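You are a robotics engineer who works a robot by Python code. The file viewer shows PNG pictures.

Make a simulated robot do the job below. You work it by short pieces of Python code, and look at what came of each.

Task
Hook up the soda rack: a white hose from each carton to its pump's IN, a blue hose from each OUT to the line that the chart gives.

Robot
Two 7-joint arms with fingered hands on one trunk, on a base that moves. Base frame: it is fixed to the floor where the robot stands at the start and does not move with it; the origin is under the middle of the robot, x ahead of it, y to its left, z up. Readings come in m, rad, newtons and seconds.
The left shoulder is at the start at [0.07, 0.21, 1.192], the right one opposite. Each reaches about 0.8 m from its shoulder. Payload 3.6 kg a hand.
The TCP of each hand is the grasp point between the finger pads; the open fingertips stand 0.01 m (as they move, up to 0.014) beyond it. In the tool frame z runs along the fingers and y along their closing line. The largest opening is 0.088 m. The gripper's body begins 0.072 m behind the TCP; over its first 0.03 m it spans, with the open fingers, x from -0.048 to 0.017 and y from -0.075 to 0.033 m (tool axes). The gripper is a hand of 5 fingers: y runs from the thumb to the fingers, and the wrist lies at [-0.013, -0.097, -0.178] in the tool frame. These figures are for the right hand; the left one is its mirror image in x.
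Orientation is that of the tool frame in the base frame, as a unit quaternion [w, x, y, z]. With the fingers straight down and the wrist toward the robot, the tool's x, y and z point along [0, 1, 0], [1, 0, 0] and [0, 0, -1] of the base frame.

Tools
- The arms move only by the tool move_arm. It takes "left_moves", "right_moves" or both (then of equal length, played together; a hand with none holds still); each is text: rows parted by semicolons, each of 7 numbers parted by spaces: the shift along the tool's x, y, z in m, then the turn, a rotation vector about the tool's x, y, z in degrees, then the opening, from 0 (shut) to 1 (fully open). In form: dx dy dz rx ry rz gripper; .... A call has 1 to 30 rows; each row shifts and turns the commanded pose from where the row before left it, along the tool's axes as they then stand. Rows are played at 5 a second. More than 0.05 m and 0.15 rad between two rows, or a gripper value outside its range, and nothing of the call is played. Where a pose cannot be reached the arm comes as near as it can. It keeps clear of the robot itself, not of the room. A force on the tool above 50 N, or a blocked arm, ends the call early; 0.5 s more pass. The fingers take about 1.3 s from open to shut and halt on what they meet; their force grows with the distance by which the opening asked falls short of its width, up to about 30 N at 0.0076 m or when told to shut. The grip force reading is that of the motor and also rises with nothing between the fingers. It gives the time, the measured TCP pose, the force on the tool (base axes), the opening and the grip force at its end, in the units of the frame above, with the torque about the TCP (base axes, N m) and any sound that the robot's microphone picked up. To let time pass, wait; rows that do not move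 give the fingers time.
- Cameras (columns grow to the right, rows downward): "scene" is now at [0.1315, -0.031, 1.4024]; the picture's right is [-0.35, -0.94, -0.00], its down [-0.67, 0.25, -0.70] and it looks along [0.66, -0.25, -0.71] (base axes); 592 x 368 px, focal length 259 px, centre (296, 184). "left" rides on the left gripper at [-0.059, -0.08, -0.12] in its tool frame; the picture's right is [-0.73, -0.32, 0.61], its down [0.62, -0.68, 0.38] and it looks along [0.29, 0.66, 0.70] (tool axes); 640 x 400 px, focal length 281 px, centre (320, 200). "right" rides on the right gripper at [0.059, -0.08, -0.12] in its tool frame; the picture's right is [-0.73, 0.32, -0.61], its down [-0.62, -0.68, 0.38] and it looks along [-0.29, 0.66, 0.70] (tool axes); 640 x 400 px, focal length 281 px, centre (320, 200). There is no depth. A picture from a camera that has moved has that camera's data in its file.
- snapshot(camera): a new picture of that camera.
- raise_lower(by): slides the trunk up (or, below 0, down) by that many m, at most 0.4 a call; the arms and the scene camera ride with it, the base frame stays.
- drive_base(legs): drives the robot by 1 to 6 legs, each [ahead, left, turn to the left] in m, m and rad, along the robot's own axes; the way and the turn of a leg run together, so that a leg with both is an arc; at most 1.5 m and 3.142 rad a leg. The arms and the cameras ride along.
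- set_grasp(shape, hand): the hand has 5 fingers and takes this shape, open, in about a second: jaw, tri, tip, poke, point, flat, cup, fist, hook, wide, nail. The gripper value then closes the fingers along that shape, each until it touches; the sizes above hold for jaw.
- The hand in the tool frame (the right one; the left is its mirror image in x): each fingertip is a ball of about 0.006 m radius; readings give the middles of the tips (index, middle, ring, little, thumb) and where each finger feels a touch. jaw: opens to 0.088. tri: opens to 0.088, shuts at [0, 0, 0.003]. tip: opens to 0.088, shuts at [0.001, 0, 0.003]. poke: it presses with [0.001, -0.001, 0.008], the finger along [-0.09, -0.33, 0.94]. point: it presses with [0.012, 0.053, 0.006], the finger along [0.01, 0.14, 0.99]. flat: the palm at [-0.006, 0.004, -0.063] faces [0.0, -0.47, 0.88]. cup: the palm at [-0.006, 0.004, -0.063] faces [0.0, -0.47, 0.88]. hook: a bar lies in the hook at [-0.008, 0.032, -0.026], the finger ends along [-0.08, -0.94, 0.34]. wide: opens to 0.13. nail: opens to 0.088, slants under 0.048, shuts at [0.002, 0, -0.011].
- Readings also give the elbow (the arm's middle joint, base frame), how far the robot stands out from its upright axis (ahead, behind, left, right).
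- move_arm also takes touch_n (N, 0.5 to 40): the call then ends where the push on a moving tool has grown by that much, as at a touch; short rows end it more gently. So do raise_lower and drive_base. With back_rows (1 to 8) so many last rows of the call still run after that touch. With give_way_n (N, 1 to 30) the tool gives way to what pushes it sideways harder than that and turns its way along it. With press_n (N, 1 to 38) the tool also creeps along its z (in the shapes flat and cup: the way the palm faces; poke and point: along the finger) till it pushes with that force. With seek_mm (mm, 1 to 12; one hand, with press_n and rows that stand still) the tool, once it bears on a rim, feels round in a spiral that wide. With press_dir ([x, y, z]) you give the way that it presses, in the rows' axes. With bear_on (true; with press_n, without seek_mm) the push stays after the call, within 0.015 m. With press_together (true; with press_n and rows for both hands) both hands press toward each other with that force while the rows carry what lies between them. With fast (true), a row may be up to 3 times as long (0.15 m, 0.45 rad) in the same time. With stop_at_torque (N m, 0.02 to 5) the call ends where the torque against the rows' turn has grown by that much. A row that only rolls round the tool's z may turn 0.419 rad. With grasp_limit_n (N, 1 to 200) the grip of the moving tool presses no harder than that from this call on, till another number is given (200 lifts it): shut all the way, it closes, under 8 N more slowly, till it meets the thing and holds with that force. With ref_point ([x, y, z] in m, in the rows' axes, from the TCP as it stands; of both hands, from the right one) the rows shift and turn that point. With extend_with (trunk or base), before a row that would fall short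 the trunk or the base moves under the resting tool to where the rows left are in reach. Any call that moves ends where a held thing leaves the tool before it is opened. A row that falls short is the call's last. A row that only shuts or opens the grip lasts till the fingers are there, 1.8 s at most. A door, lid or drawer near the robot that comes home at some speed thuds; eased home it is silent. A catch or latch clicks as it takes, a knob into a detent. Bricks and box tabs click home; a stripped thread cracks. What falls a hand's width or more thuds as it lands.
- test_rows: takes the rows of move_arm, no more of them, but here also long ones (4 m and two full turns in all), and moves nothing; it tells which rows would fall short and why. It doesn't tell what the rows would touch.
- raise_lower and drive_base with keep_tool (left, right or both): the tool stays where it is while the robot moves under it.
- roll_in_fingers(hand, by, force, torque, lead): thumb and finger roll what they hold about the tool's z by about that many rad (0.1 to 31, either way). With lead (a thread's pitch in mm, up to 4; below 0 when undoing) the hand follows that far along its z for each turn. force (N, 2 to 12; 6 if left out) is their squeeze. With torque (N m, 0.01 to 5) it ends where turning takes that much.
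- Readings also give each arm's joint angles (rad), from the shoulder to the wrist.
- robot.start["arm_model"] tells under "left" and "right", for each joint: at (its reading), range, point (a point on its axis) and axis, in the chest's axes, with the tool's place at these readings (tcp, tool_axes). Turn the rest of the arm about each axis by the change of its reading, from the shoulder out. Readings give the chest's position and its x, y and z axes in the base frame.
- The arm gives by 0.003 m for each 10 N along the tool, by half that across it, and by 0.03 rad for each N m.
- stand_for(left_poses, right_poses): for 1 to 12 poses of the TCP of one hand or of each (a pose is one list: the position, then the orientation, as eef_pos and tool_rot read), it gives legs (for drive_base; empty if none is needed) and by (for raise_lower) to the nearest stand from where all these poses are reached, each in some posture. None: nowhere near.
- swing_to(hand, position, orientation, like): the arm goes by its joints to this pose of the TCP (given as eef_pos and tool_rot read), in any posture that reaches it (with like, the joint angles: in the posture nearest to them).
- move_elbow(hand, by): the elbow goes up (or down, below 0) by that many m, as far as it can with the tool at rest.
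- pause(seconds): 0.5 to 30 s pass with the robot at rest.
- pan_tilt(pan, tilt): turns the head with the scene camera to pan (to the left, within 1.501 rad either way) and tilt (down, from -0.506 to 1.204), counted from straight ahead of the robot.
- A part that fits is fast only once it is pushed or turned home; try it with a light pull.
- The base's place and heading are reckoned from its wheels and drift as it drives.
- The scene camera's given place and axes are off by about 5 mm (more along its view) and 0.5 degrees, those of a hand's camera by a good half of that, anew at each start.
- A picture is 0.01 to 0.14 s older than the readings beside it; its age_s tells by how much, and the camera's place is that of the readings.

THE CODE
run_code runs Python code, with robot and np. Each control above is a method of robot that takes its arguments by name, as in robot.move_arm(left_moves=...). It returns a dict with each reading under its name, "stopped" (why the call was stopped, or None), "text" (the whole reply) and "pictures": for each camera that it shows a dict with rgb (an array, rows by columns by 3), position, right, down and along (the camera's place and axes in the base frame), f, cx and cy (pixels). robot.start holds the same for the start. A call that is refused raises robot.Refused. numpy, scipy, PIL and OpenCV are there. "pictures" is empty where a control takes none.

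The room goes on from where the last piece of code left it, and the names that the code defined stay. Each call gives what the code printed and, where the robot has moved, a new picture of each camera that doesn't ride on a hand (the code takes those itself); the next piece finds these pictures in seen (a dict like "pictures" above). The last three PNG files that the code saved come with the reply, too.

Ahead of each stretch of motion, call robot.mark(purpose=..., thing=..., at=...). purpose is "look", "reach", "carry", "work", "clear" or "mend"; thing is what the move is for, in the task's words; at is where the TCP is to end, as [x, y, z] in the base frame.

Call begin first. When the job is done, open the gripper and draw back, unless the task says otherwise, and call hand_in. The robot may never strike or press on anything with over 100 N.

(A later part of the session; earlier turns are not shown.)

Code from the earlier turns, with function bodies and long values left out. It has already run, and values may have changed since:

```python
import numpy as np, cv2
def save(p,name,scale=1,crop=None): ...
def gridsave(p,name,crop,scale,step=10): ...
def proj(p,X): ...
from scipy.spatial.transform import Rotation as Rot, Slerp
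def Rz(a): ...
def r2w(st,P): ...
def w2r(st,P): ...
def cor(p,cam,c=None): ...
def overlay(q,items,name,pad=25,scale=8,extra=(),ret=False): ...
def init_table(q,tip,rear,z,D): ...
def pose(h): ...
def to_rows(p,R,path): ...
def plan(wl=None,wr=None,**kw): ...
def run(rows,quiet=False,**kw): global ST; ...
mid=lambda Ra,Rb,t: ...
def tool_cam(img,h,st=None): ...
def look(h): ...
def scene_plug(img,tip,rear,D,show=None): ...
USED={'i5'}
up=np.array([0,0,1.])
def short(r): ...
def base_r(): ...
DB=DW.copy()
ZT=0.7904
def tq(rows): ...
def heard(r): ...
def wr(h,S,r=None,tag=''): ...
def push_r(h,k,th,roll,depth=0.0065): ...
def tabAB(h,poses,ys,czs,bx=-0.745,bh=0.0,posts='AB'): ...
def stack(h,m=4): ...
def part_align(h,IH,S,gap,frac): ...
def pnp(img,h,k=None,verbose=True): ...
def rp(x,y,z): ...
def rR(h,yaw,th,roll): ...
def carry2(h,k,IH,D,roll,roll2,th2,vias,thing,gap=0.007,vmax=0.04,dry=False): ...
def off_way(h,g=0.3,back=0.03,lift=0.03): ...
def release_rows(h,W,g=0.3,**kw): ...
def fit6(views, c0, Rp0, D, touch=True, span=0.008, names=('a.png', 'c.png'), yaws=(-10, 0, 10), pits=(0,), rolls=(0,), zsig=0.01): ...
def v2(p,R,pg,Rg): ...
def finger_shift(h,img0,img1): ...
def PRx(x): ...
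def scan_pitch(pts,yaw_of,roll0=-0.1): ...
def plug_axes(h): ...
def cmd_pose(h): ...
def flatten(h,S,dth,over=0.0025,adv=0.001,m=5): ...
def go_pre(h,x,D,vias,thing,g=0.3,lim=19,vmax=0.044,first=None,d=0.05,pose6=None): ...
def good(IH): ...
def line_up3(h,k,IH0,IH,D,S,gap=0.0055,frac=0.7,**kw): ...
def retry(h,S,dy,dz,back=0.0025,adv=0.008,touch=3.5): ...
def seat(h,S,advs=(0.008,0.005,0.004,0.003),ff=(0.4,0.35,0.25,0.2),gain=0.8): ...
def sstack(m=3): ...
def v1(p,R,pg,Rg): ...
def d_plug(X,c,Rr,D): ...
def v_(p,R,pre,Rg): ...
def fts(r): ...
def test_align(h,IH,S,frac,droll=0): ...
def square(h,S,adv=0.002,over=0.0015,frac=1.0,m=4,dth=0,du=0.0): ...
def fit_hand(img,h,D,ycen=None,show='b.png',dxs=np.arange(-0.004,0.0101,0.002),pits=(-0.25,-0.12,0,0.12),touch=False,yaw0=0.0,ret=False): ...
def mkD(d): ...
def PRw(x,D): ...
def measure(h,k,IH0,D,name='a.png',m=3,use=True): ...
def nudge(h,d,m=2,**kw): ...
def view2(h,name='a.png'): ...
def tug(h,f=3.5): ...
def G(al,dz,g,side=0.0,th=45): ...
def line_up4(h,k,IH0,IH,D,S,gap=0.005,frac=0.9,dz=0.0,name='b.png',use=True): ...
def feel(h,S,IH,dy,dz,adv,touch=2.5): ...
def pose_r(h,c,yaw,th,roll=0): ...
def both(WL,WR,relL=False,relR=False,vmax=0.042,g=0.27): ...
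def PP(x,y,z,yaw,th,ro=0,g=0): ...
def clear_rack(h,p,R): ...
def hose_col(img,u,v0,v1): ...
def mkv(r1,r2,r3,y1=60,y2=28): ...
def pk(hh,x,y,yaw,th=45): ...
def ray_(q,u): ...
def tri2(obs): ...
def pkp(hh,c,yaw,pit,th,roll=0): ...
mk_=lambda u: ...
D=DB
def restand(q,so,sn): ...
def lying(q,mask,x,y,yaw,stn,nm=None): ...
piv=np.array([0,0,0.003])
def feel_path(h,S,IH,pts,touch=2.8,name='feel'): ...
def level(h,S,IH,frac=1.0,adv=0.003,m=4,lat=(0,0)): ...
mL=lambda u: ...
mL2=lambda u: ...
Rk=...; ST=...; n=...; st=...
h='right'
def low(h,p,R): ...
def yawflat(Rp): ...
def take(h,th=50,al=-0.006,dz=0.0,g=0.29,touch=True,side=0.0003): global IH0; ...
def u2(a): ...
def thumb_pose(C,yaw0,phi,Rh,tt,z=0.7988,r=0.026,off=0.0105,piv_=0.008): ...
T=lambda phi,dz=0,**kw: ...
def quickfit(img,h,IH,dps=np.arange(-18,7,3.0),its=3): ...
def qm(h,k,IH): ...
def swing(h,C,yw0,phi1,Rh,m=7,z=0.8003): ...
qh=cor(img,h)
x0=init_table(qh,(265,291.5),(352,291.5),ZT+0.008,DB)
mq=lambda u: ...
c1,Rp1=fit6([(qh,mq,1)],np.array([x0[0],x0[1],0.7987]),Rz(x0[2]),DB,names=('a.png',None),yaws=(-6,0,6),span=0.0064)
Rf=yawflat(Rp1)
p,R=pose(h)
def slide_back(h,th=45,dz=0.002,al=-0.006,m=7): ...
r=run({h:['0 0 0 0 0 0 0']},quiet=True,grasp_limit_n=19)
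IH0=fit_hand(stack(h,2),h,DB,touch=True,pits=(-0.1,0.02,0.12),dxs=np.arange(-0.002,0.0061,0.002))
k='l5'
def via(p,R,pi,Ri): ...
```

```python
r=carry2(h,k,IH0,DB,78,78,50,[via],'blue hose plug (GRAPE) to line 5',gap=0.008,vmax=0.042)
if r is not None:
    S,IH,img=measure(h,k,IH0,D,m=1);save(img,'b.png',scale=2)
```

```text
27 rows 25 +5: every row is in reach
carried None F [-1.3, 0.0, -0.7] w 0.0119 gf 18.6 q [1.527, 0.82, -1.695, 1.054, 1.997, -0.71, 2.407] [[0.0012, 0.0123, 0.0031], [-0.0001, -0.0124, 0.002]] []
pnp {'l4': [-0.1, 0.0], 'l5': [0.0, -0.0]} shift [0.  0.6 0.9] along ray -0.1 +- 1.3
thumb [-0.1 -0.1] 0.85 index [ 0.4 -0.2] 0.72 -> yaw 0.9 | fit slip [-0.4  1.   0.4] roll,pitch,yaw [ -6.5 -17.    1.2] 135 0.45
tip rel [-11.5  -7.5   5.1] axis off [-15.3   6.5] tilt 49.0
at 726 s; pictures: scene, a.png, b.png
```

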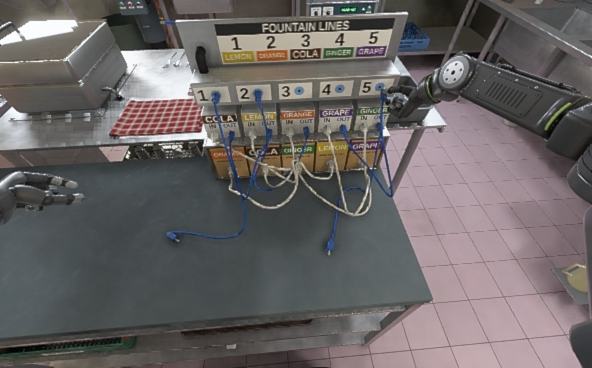

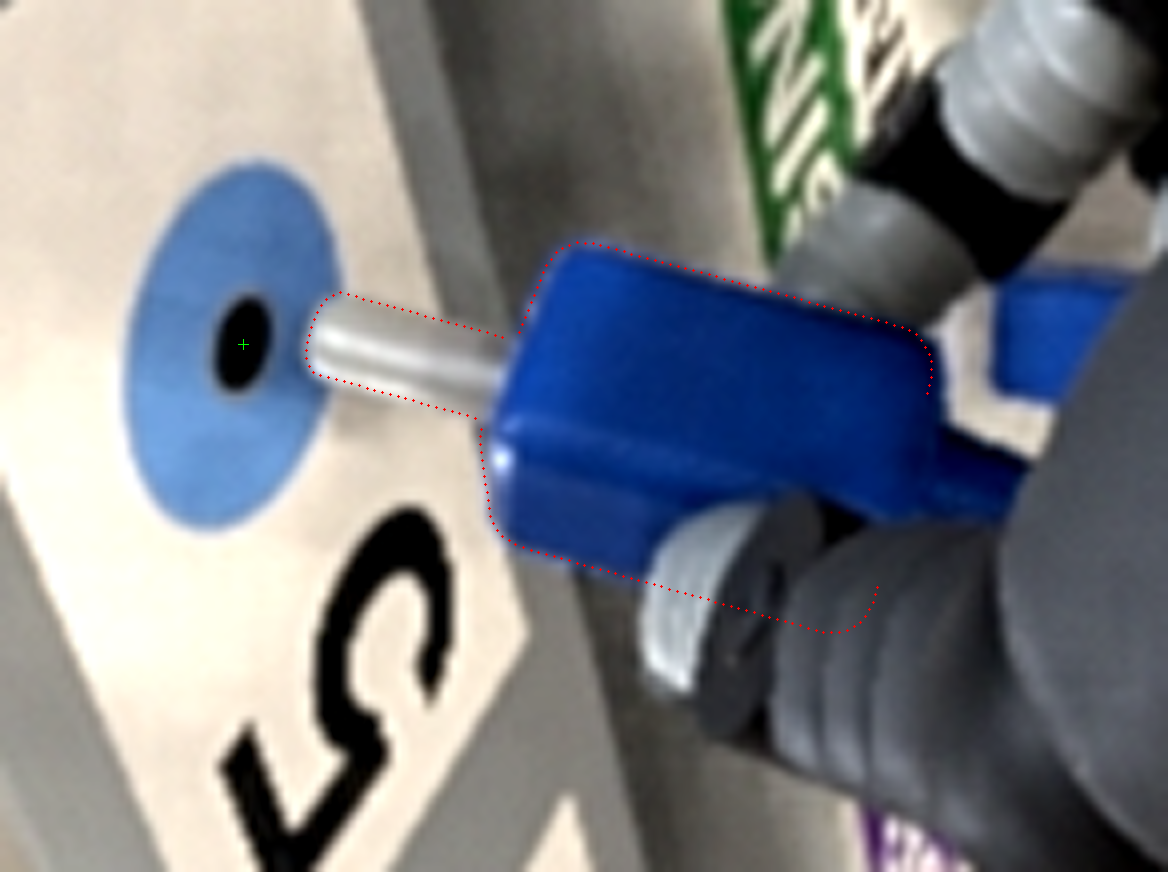

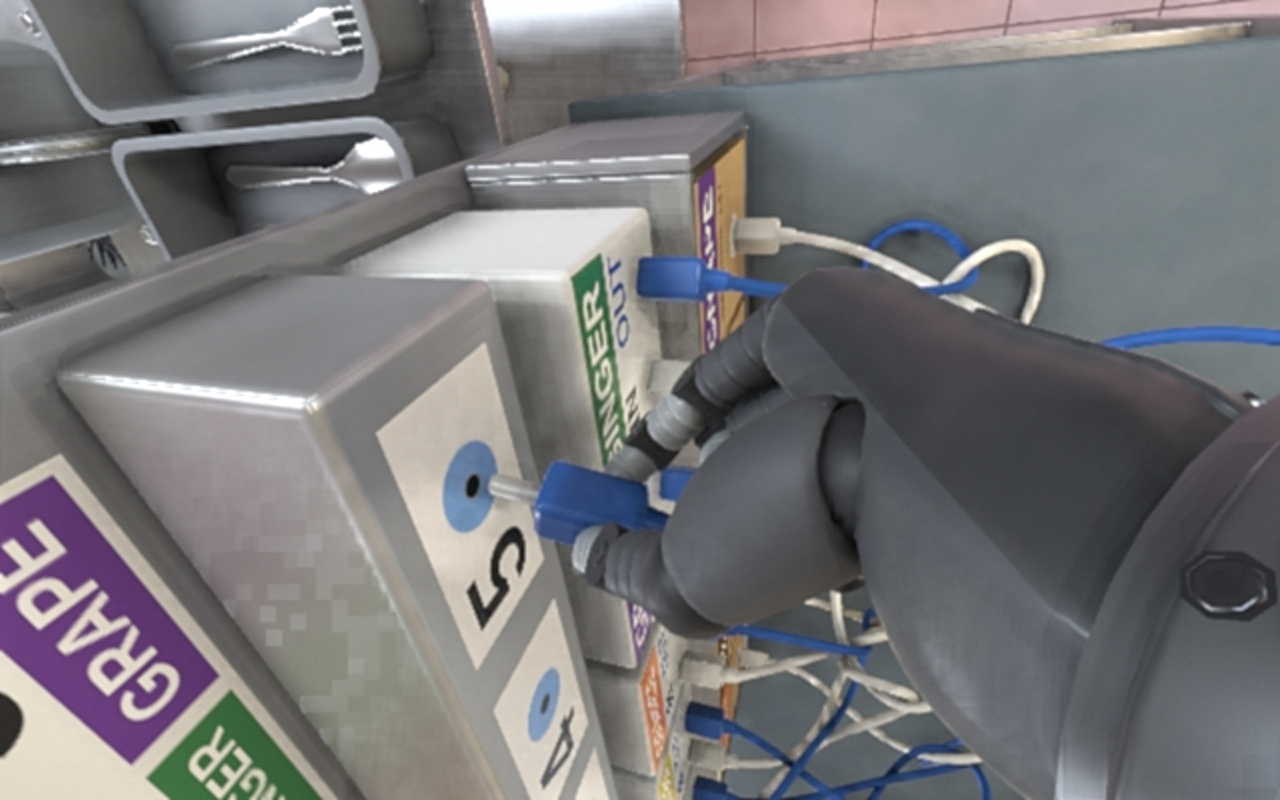

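```python
def lineup_q(h,k,S,IH,frac,gap=0.0045,tmin=33):
    p,R=pose(h);pi,Ri=part_align(h,IH,S,gap,frac);t0=p+R@IH['tip'];t1=pi+Ri@IH['tip']
    m=max(2,int(np.ceil(max(np.linalg.norm(t1-t0)/0.006,Rot.from_matrix(R.T@Ri).magnitude()/0.08))))
    path=[(t0+(t1-t0)*(i+1)/m-mid(R,Ri,(i+1)/m)@IH['tip'],mid(R,Ri,(i+1)/m),0) for i in range(m)]
    r=run({h:to_rows(p,R,path)},quiet=True);print('lined up',r['stopped'],r[h+'_contact_force'],r[h+'_joint angles']);return r
def qm(h,k,IH,dps=np.arange(-9,4,3.0)):
    img=look(h);p,R=pose(h);I=quickfit(img,h,IH,dps);S_=pnp(img,h,k,verbose=False);n_,y_,u_=plug_axes(h);d=p+R@I['tip']-S_;a=R@I['a']
    print('t',ST['time_s'],'dpitch',I['d'].round(1),'rms',round(I['rms'],2),I['n'],'tip n,y,u',(np.array([d@n_,d@y_,d@u_])*1e3).round(1),'axis y,u',np.degrees(np.arcsin([a@y_,a@u_])).round(1),'tilt',round(np.degrees(np.arcsin(R[:,2]@n_)),1))
    return S_,I,img
S,IH,img=qm(h,k,IH)
r=lineup_q(h,k,S,IH,0.7)
S,IH,img=qm(h,k,IH);p,R=pose(h);overlay(tool_cam(img,h),[(IH['c'],IH['R'],DB)],'b.png',36,8)
d=Rk.T@(p+R@IH['tip']-S)*1e3
if IH['rms']<0.6 and np.linalg.norm(d[1:])<3.5 and abs(IH['d'][1])<3:
    robot.mark(purpose='work',thing='blue hose plug (GRAPE) into line 5',at=(p+n*0.018).tolist())
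    r=feel_path(h,S,IH,[(x_,-d[1],-d[2]) for x_ in np.arange(0.5,-d[0]+6,2)])
    img=view2(h)
```

```text
t 725.5 dpitch [-0.4 -0.1  0.1] rms 0.42 88 tip n,y,u [-11.7  -3.7   8.6] axis y,u [-3.4 16.7] tilt 49.0
lined up None [0.4, -0.7, -0.1] [1.485, 0.642, -1.569, 0.648, 2.154, -1.038, 2.021]
t 727.1 dpitch [-0.2  0.5  2.4] rms 0.3 70 tip n,y,u [-4.9 -1.3 -0.9] axis y,u [-3.1  4.7] tilt 37.7
feel stopped in row 6 ( pinch rel [-30.3   0.8  -2.4] F [-1.3  0.4  1. ] Ftool [-1.2 -1.  -0.7] M [0.   0.01 0.01] gf 19.1 [[1.3, 10.7, 3.2], [-1.1, -12.1, 1.7]] []
  tip [ 2.  -0.2  0.6] moved [ 6.9 -1.7 -0.6]
at 731 s; pictures: scene, b.png, a.png
```

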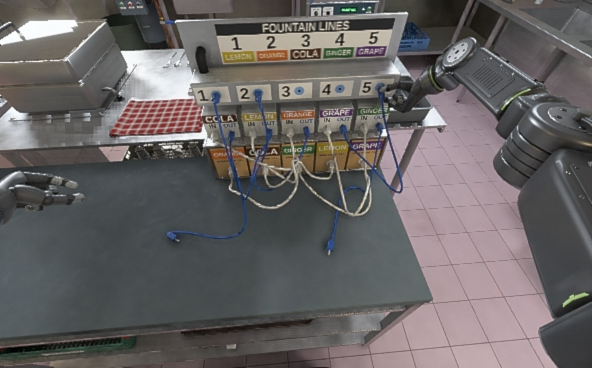

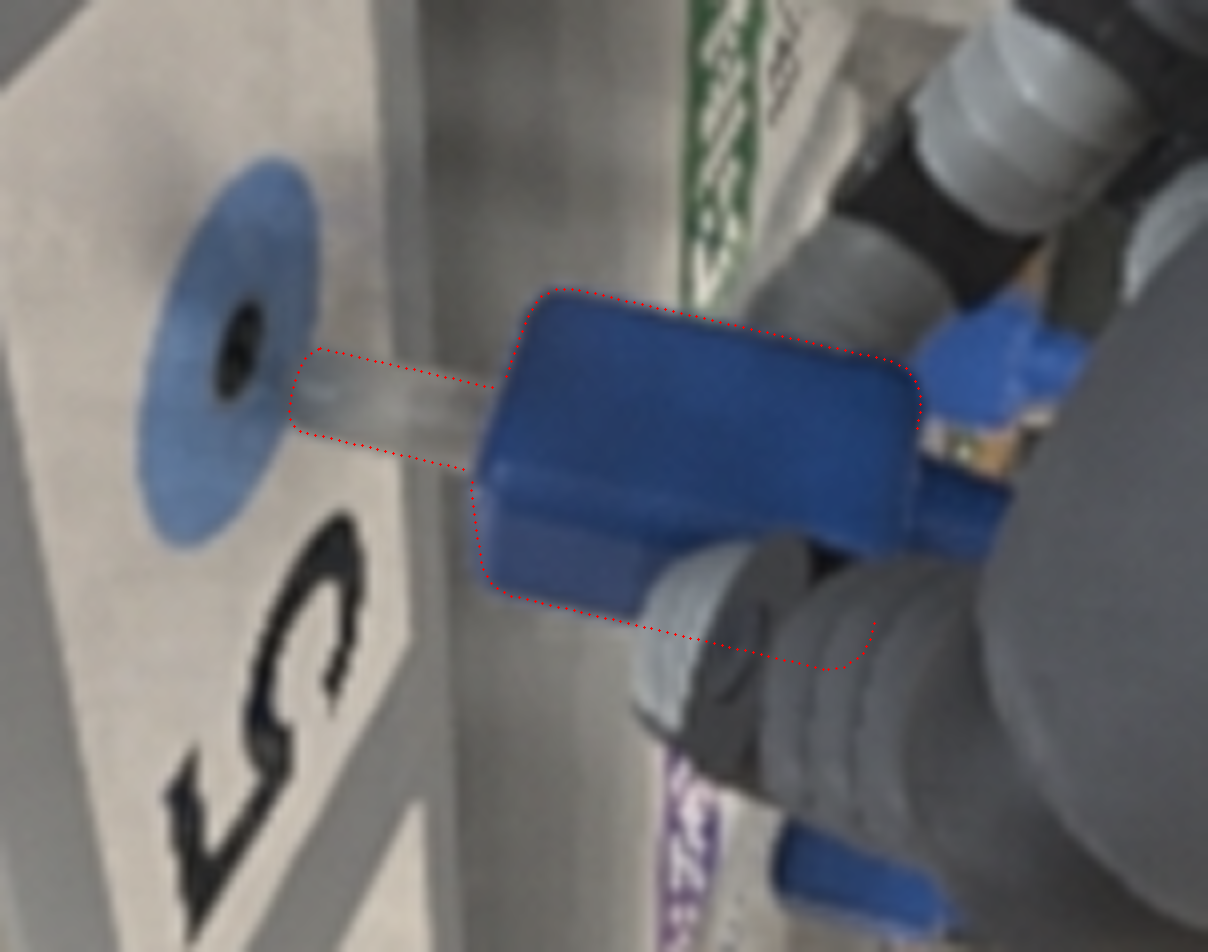

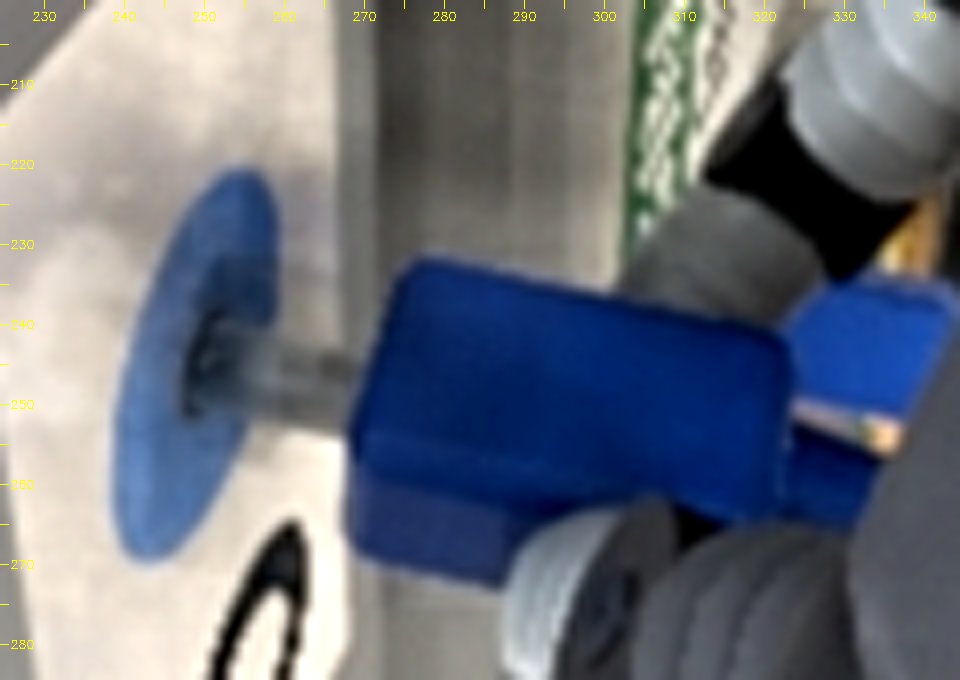

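```python
r=nudge(h,[2.0,-1.8,1.2],2);wr(h,S,r,'nudge')
r=flatten(h,S,11,over=0.002,adv=0.002,m=6)
img=view2(h,'b.png')
if -np.array(r[h+'_contact_force'])@n<9:
    ok=seat(h,S,advs=(0.006,0.006,0.005,0.004,0.003),ff=(0.25,0.3,0.3,0.25,0.2),gain=0.9);print('seated',ok)
    if ok: tug(h,4)
img=view2(h)
S0=sstack(4);gridsave(S0,'c.png',(290,80,430,280),5,10)
```

```text
nudge [2.0, -1.8, 1.2] got [ 0.7 -2.7 -0.3] F [-4.4 -0.3 -0.8] None
nudge None pinch rel [-29.5  -1.1  -0.9] F [-4.4 -0.3 -0.8] Ftool [-3.4  1.2 -2.7] M [-0.01 -0.03  0.02] gf 19.3 [[1.3, 11.7, 2.6], [-2.8, -11.2, 2.2]] []
pinch lateral move [2.  1.  0.8]
flatten None pinch rel [-27.8   0.8   0.3] F [-5.2  1.   0.5] Ftool [-4.1 -0.3 -3.3] M [-0.   -0.03  0.01] gf 19.0 [[0.1, 11.7, 2.8], [-0.2, -11.2, 1.1]] []
  tilt 48.2 0.0105
seat None pinch rel [-24.9   0.2   1.8] F [-10.1  -0.6   0.2] Ftool [-6.2  0.8 -8. ] M [0.01 0.01 0.07] gf 19.0 [[0.1, 11.7, 2.8], [-2.7, -10.5, 2.1]] []
seat None pinch rel [-18.   -1.6   2.2] F [-10.6  -1.1  -1.1] Ftool [-6.3  2.2 -8.3] M [ 0.   -0.02  0.02] gf 18.9 [[0.1, 11.7, 2.8], [-3.1, -10.3, 2.0]] ['heard: snap']
seated True
tug: moved mm -1.2 F [ 5.6  0.1 -0.3] []
at 737 s; pictures: scene, b.png, a.png, c.png
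```

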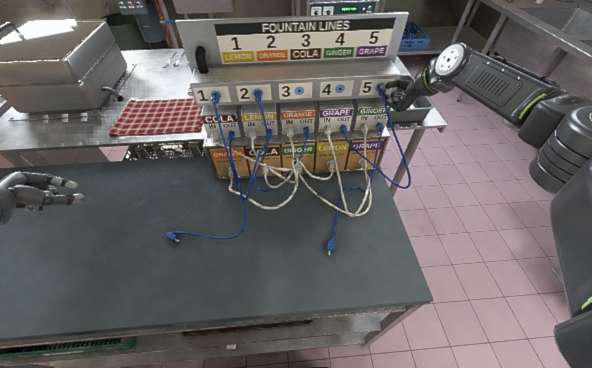

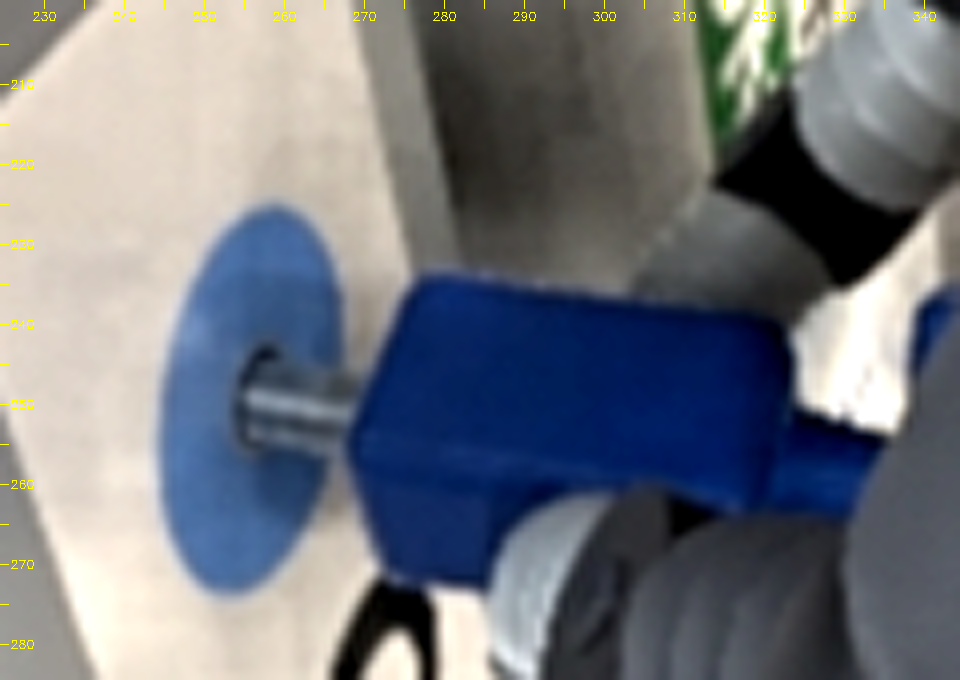

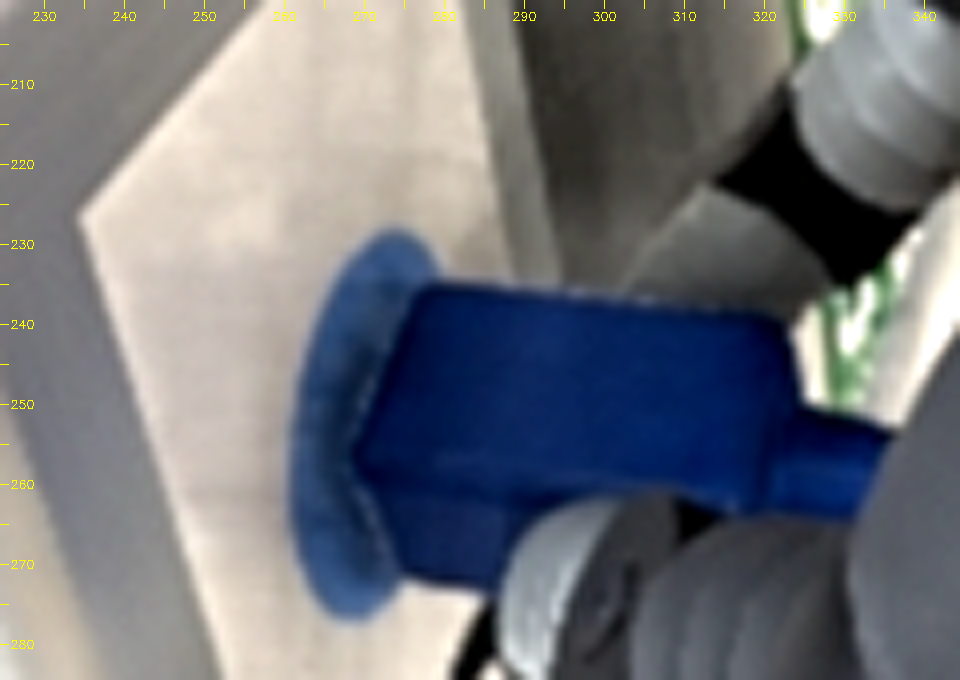

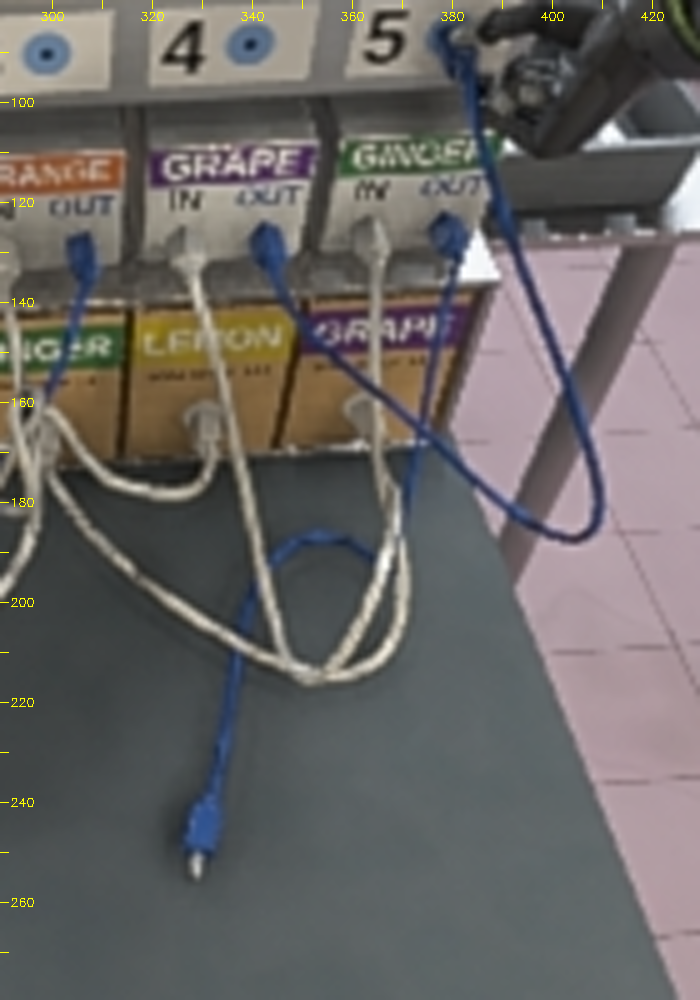

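```python
USED.add('l5')
x=scene_plug(S0,(329,255),(331,240),DB);C=w2r(st,x[[0,1,3]]);yw0=np.degrees(x[2]-st[2])%360;print(C,yw0,ST['chest position'])
tabAB('right',[pk('right',C[0]+0.012,C[1]+0.02,y_,45) for y_ in(105,115,125,135,145,160)],[0.06,-0.05],[1.27,1.18],bx=-0.748,posts='A')
Rh=rR(h,108,28,0);tt=np.array([0,-0.0329,0.002])
ph=thumb_pose(C,yw0,yw0+15,Rh,tt)+up*0.04;print(w2r(st,ph))
p,R=pose(h)
W=off_way(h,0.29,0.045,0.012)+[(rp(-0.17,-0.21,1.09),mid(R,Rh,0.3),0.4),(rp(-0.28,-0.11,0.95),mid(R,Rh,0.8),0.6),(ph,Rh,0.6)]
rows=release_rows(h,W,g=0.29,vmax=0.044);txt=tq(rows);print(len(rows[h]),txt)
for t in (0.3,0.55,0.8):print((Rk.T@mid(R,Rh,t)[:,2]).round(2),(Rk.T@mid(R,Rh,t)[:,1]).round(2))
```

```text
scene plug [ 0.5994 -0.512   2.6874] -> [ 0.6008 -0.514   2.6505  0.7987] 151.9 0.21 18 rack frame [-0.286 -0.068  0.799]
[-0.2858 -0.0685  0.7988] 161.60101188568837 [0.1724, -0.3079, 1.2797]
A cz 1.27  0.06:  87  63  42  .   .   .  | -0.05:  97  87  64  43  .   . 
A cz 1.18  0.06:  83  79  54  35  15  .  | -0.05:  82  93  77  54  34  . 
[-0.2732 -0.0707  0.8406]
25 every row is in reach
[ 0.39  0.88 -0.28] [ 0.42 -0.44 -0.79]
[ 0.08  0.88 -0.48] [ 0.79 -0.35 -0.5 ]
[-0.11  0.69 -0.72] [ 0.98 -0.03 -0.19]
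at 737 s; pictures: scene
```

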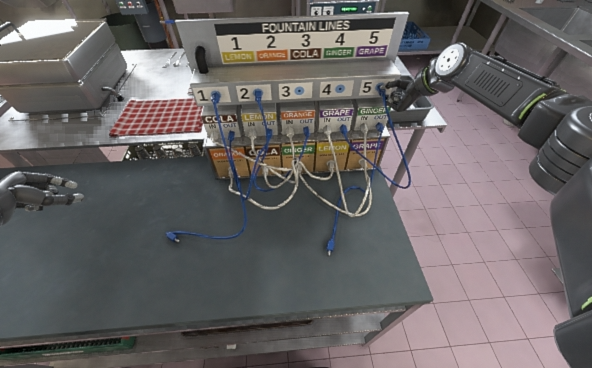

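```python
robot.mark(purpose='reach',thing='blue hose plug (GINGER), free end',at=(ph-up*0.04).tolist())
r=run(rows,quiet=True);short(r);print(r['stopped'],heard(r),r[h+'_joint angles'])
img=stack(h,3);save(img,'b.png',scale=2);qh=cor(img,h);print(proj(qh,r2w(st,C)))
c1,Rp1=fit6([(qh,lambda u:u[0]>263 and u[1]>296,1)],r2w(st,C),Rz(st[2]+np.radians(yw0)),DB,names=('a.png',None))
```

```text
None [] [1.07, 0.892, -1.859, 1.667, 0.723, -0.187, 1.178]
[282.9726 293.8001]
-16.52 [-0.2893 -0.0663  0.7997] yaw,pitch,roll [159.7  -0.8  -7.6] 0.35 116
-16.5 [-0.2892 -0.0663  0.7997] yaw,pitch,roll [159.1   0.7  -8.4] 0.39 119
-11.82 [-0.2913 -0.0684  0.8029] yaw,pitch,roll [167.  -12.   28.9] 0.55 85
at 744 s; pictures: scene, b.png, a.png
```

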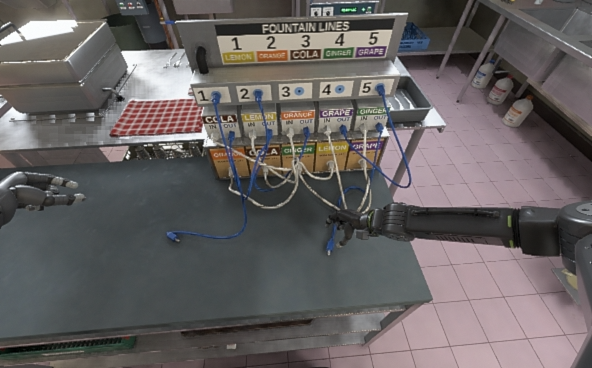

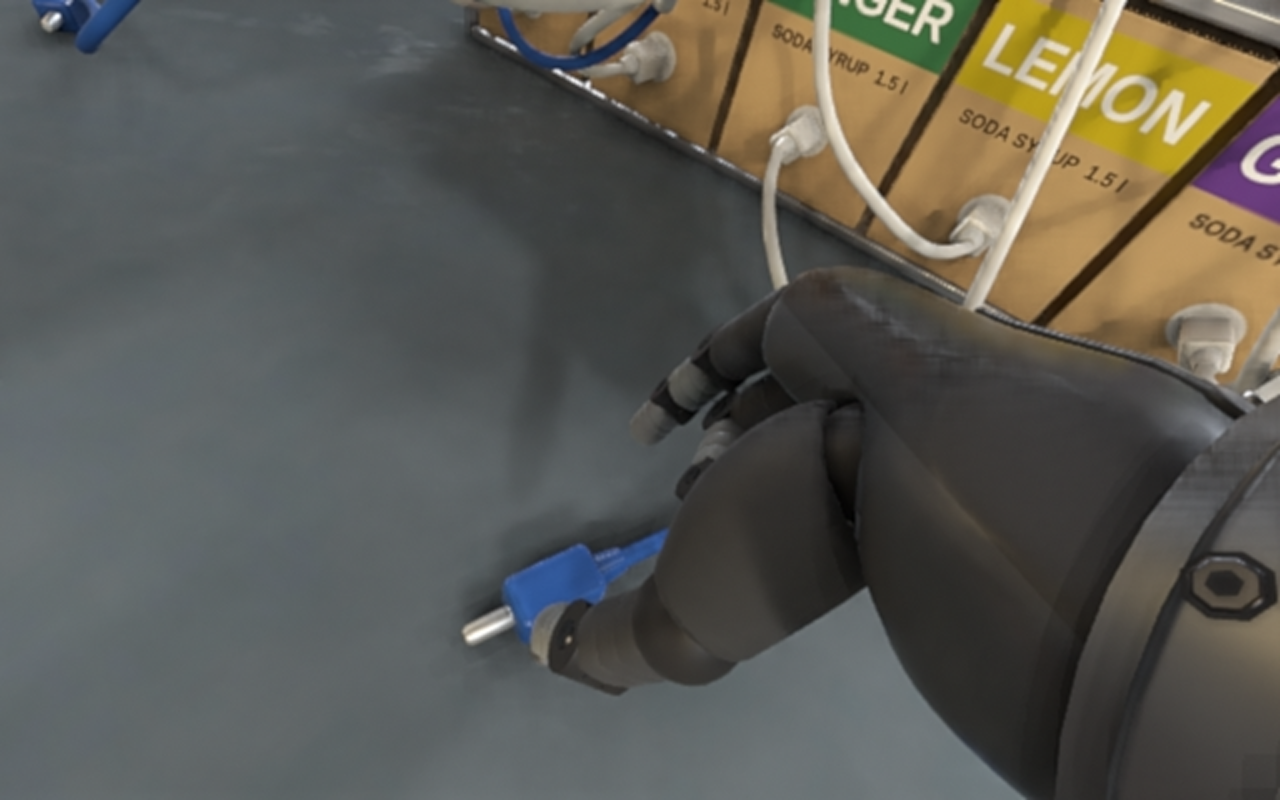

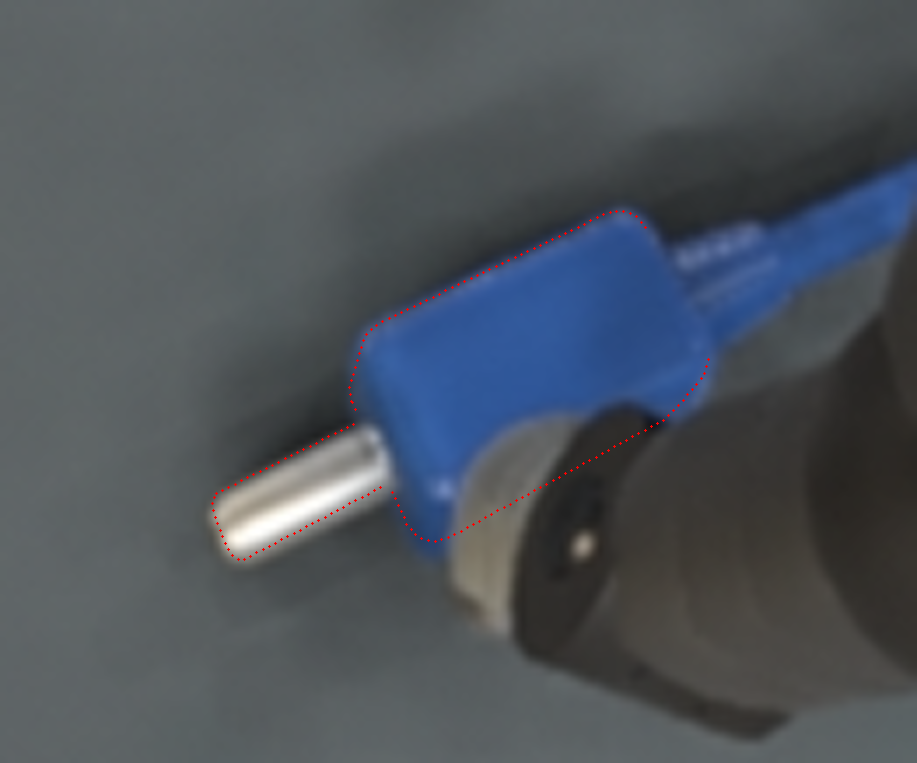

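```python
C=w2r(st,c1)+[0.0,-0.0005,0];yw0=160.0
tt=np.array(ST[h+'_fingertips'][4]);p,R=pose(h)
T=lambda phi,dz=0:(thumb_pose(C,yw0,phi,Rh,tt,z=0.8012,r=0.045,off=0.011,piv_=0.026)+up*dz,Rh,0.6)
path=[T(yw0+9,0.025),T(yw0+9,0.01),T(yw0+8,0.002),T(yw0+7,0)]+[T(ph_) for ph_ in np.linspace(yw0,112,7)]
rows={h:to_rows(p,R,path)};txt=tq(rows);print(txt)
if 'every row' in txt:
    robot.mark(purpose='work',thing='blue hose plug (GINGER): swing it round on the table',at=path[-1][0].tolist())
    r=run(rows,quiet=True);short(r);print(r['stopped'],r[h+'_contact_force'],r.get(h+'_touch'))
    img=stack(h,3);gridsave(img,'b.png',(225,235,355,325),8,5);qh=cor(img,h)
    J=C-0.026*u2(yw0);c0=r2w(st,J+0.026*u2(114));c0[2]=0.7987
    mq=lambda u:(u[1]>297 and u[0]>270) or u[0]>326 or (u[1]>287 and u[0]>300)
    c1,Rp1=fit6([(qh,mq,1)],c0,Rz(st[2]+np.radians(116)),DB,names=('a.png',None),yaws=(-8,0,8,16),span=0.0096)
```

```text
every row is in reach
None [-0.7, -0.6, -0.3] None
-13.48 [-0.2768 -0.0517  0.7999] yaw,pitch,roll [139.   -2.9  -6. ] 0.34 18
-11.76 [-0.2735 -0.0426  0.8048] yaw,pitch,roll [132.5  26.3  -4. ] 0.51 52
-5.34 [-0.2725 -0.0471  0.8003] yaw,pitch,roll [142.6   5.1  -6.8] 0.47 20
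at 747 s; pictures: scene, b.png, a.png
```

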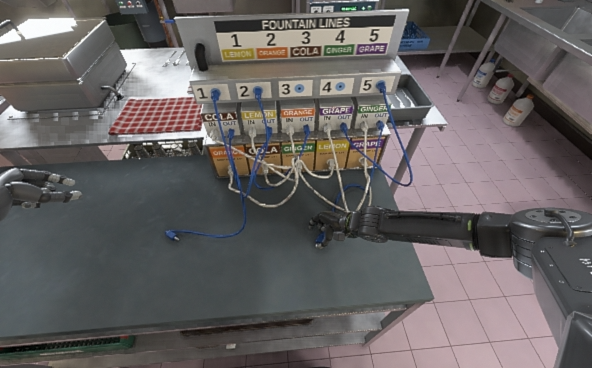

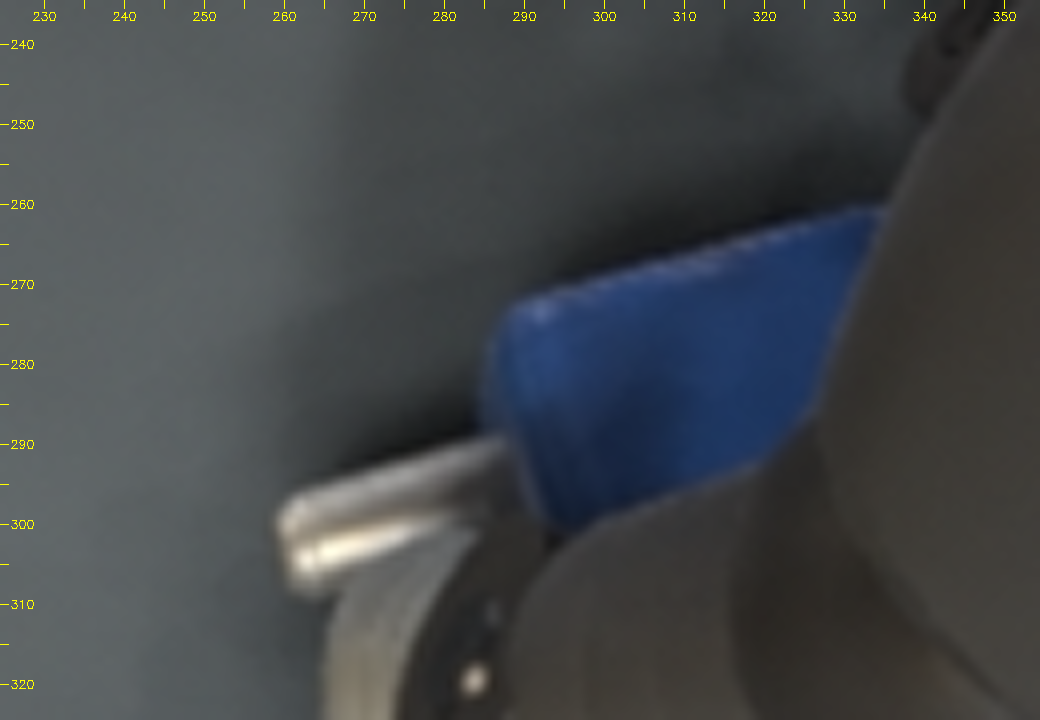

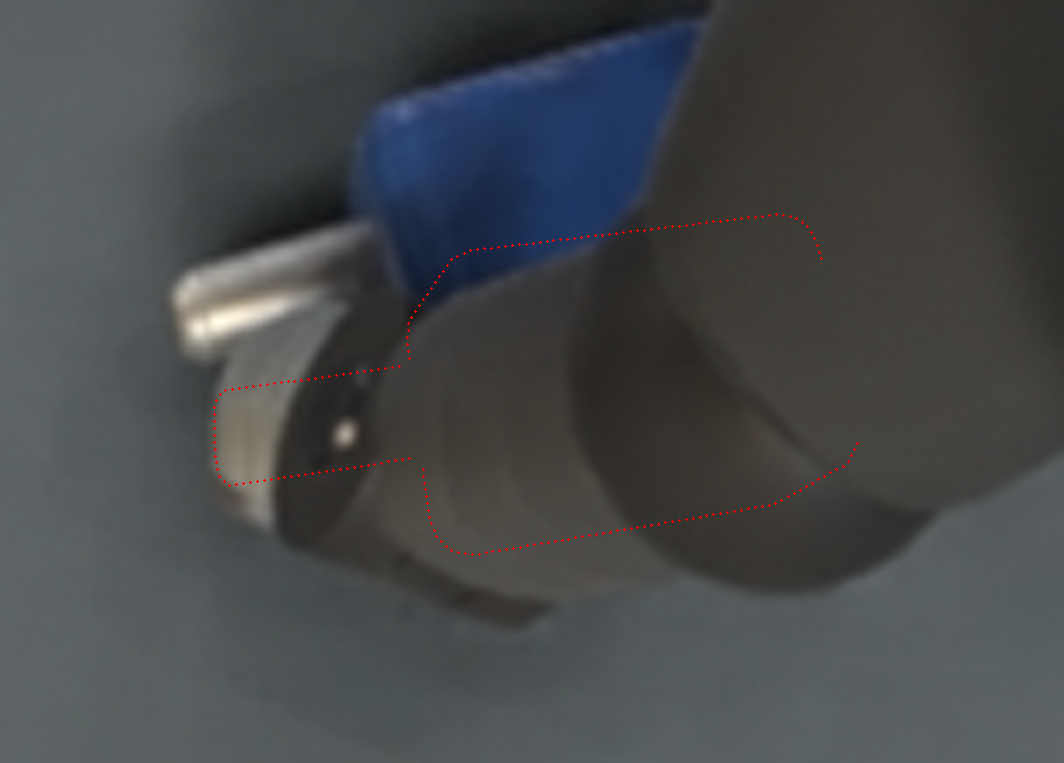

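```python
x0=init_table(qh,(259.5,303.5),(340,277),ZT+0.008,DB);print(x0)
mq=lambda u:(u[1]>300 and u[0]>268) or u[0]>326 or (u[1]>287 and u[0]>292)
c1,Rp1=fit6([(qh,mq,1)],np.array([x0[0],x0[1],0.7987]),Rz(x0[2]),DB,names=('a.png',None),yaws=(-6,0,6),span=0.0048)
p,R=pose(h);Rf=yawflat(Rp1);print('thumb in plug frame',(Rf.T@(p+R@tt-c1)*1e3).round(1))
C=w2r(st,c1);yw0=np.degrees(np.arctan2(*(Rk.T@Rf[:,0])[[1,0]]))
tabAB('right',[pk('right',C[0]+0.008,C[1]+0.012,y_,45) for y_ in(115,125,130,135)]+[pk('right',C[0],C[1],yw0,45)],[0.06],[1.28,1.18,1.12],bx=-0.748,posts='A')
```

```text
[ 0.6217 -0.4881  2.4432]
-16.74 [-0.2694 -0.0404  0.799 ] yaw,pitch,roll [149.1   0.   -2.4] 0.26 94
-16.73 [-0.2694 -0.0405  0.799 ] yaw,pitch,roll [149.   -0.   -1.9] 0.26 93
-15.43 [-0.2722 -0.0418  0.8033] yaw,pitch,roll [156.1 -15.3  26.5] 0.24 89
thumb in plug frame [20.5  8.3  2.4]
A cz 1.28  0.06:  63  35  .   .   . 
A cz 1.18  0.06:  80  56  45  36  . 
A cz 1.12  0.06:  84  60  49  40  16
at 747 s; pictures: a.png
```

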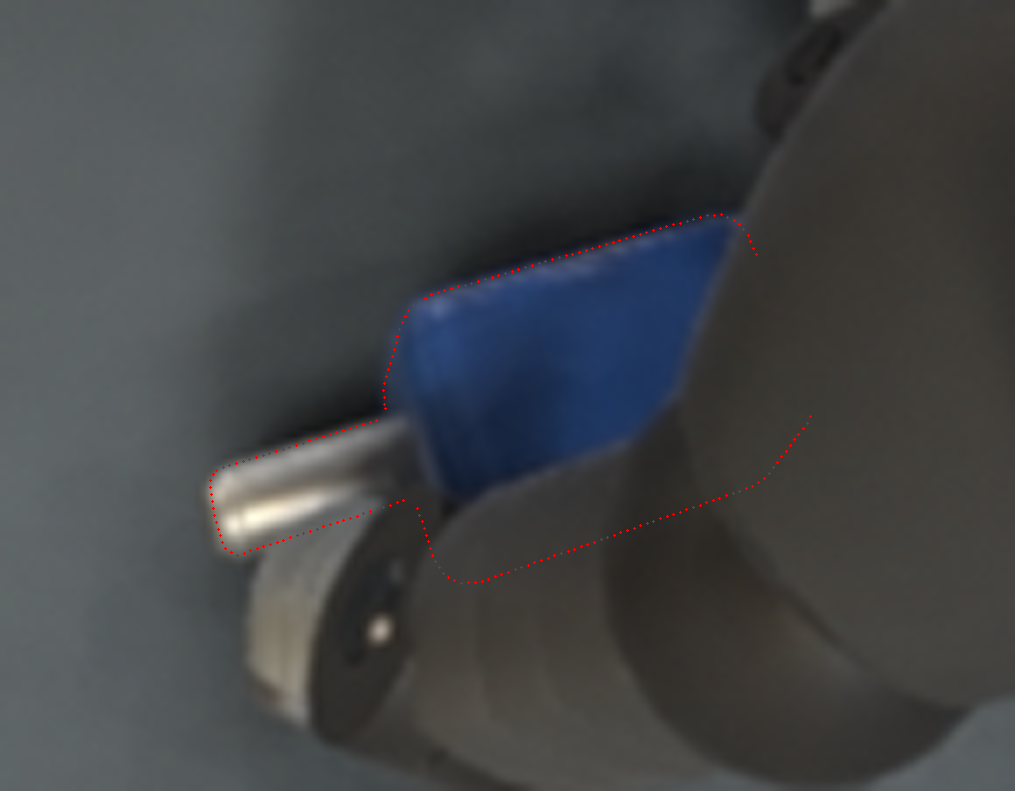

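```python
p,R=pose(h);phis=np.linspace(yw0,113,7);path=[]
for i,ph_ in enumerate(phis):
    Rt=Rz(np.radians(-10*i/6))@Rh;path.append((thumb_pose(C,yw0,ph_,Rt,tt,z=0.8005,r=0.0495,off=0.0088,piv_=0.026),Rt,0.6))
rows={h:to_rows(p,R,path)};txt=tq(rows);print(txt)
if 'every row' in txt:
    r=run(rows,quiet=True);short(r);print(r['stopped'],r[h+'_contact_force'],r.get(h+'_touch'))
    img=stack(h,3);gridsave(img,'b.png',(225,235,355,325),8,5);qh=cor(img,h)
```

```text
every row is in reach
None [-0.2, 0.3, -0.6] None
at 749 s; pictures: scene, b.png
```

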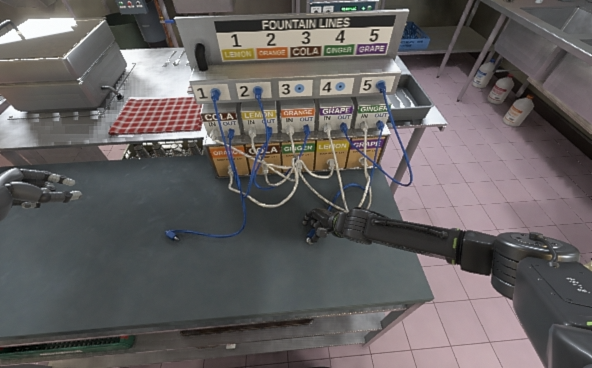

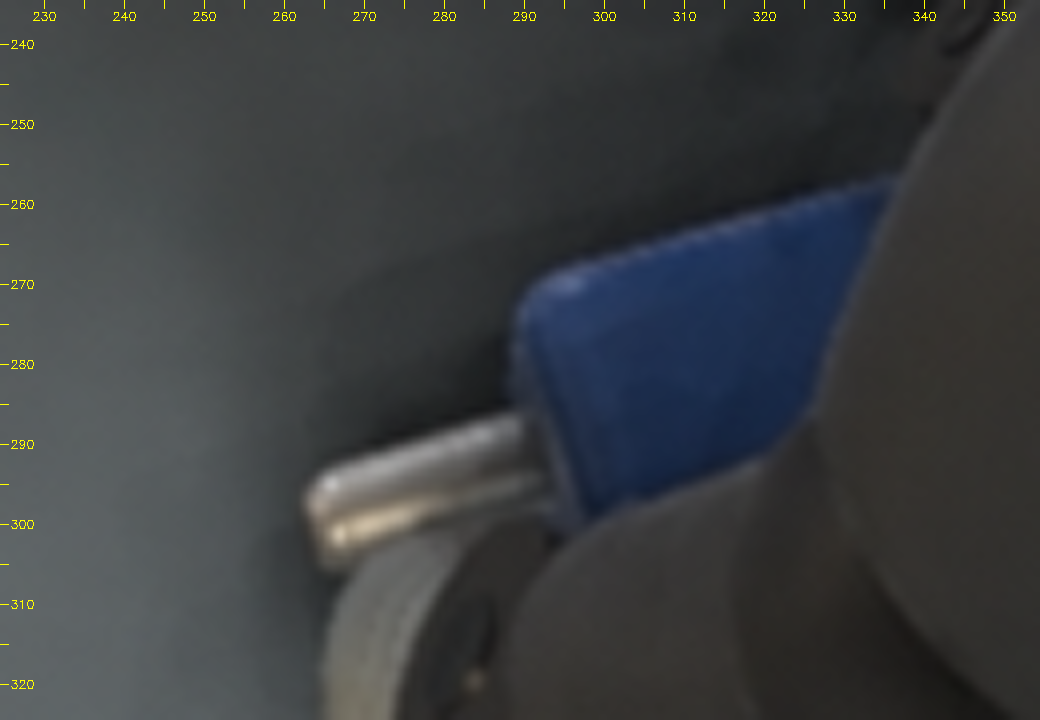

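```python
x0=init_table(qh,(263,300.5),(343,273),ZT+0.008,DB)
mq=lambda u:(u[1]>299 and u[0]>270) or u[0]>328 or (u[1]>287 and u[0]>296)
c1,Rp1=fit6([(qh,mq,1)],np.array([x0[0],x0[1],0.7987]),Rz(x0[2]),DB,names=('a.png',None),yaws=(-6,0,6),span=0.0048)
Rf=yawflat(Rp1);c1[2]=0.799;C=w2r(st,c1);yw0=np.degrees(np.arctan2(*(Rk.T@Rf[:,0])[[1,0]]))
tabAB('right',[pk('right',C[0],C[1],yw0,t_) for t_ in(40,44,48)]+[push_r('right','l4',t_,78) for t_ in(40,45,50)],[0.06],[1.28,1.23,1.18,1.12],bx=-0.748,posts='A')
for th_ in (40,44,47):print(th_,tq(plan(wr=[G(-0.006,0.002,0.29,0,th_)],vmax=0.016)))
print(ST[h+'_joint angles'],ST['chest position'])
```

```text
-16.57 [-0.2523 -0.0186  0.7993] yaw,pitch,roll [139.1   2.7  -0.3] 0.27 98
-16.42 [-0.2523 -0.0186  0.7993] yaw,pitch,roll [139.1   2.7  -0.2] 0.27 98
-16.19 [-0.2546 -0.0194  0.8029] yaw,pitch,roll [145.9 -12.2  26.9] 0.31 90
A cz 1.28  0.06:  .   .   .   58  45  32
A cz 1.23  0.06:  19  .   .   53  40  29
A cz 1.18  0.06:  36  29  23  46  39  22
A cz 1.12  0.06:  39  34  29  38  41  23
40 every row is in reach
44 every row is in reach
47 every row is in reach
[0.77, 0.661, -1.475, 1.51, 0.475, -0.419, 1.332] [0.1703, -0.3071, 1.2729]
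at 749 s; pictures: scene, a.png
```

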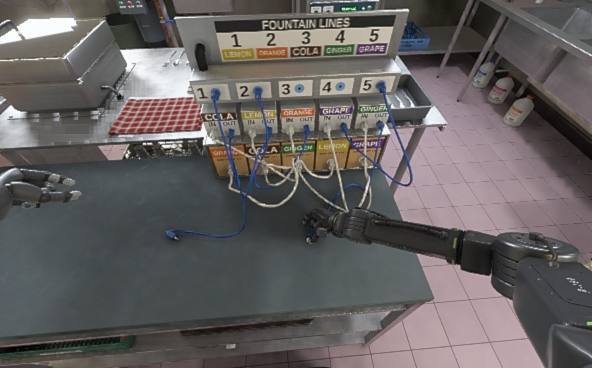

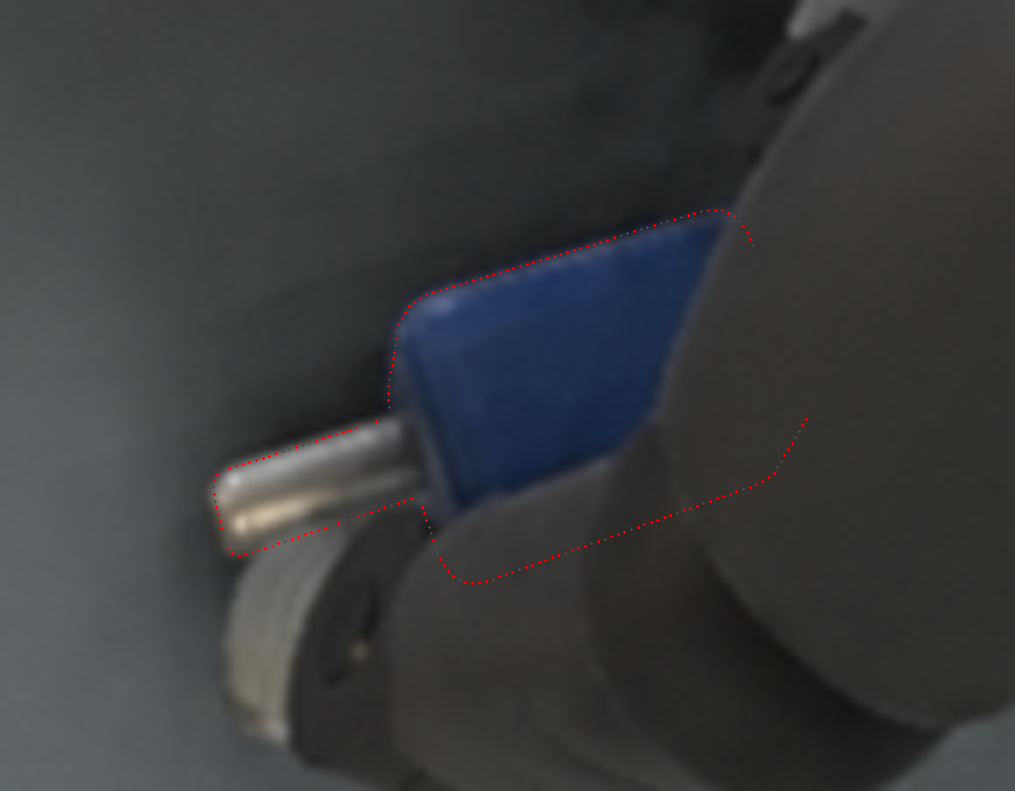

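```python
c2,Rp2=slide_back(h,46,m=8)
```

```text
[-1.7  2.  -0.2] [-0.4, -0.5, -0.6] None [1.159, 0.234, -2.541, 0.586, 0.492, 1.056, 1.85]
-16.65 [-0.2496 -0.017   0.7998] yaw,pitch,roll [138.5   2.1   5.8] 0.25 91
-16.65 [-0.2496 -0.017   0.7997] yaw,pitch,roll [138.5   2.1   5.3] 0.24 90
-16.65 [-0.2496 -0.017   0.7998] yaw,pitch,roll [138.5   2.1   5.8] 0.25 90
pinch in plug frame [-5.3  2.4  1.7] height 10.9 yaw diff 0.5
at 751 s; pictures: scene, a.png
```

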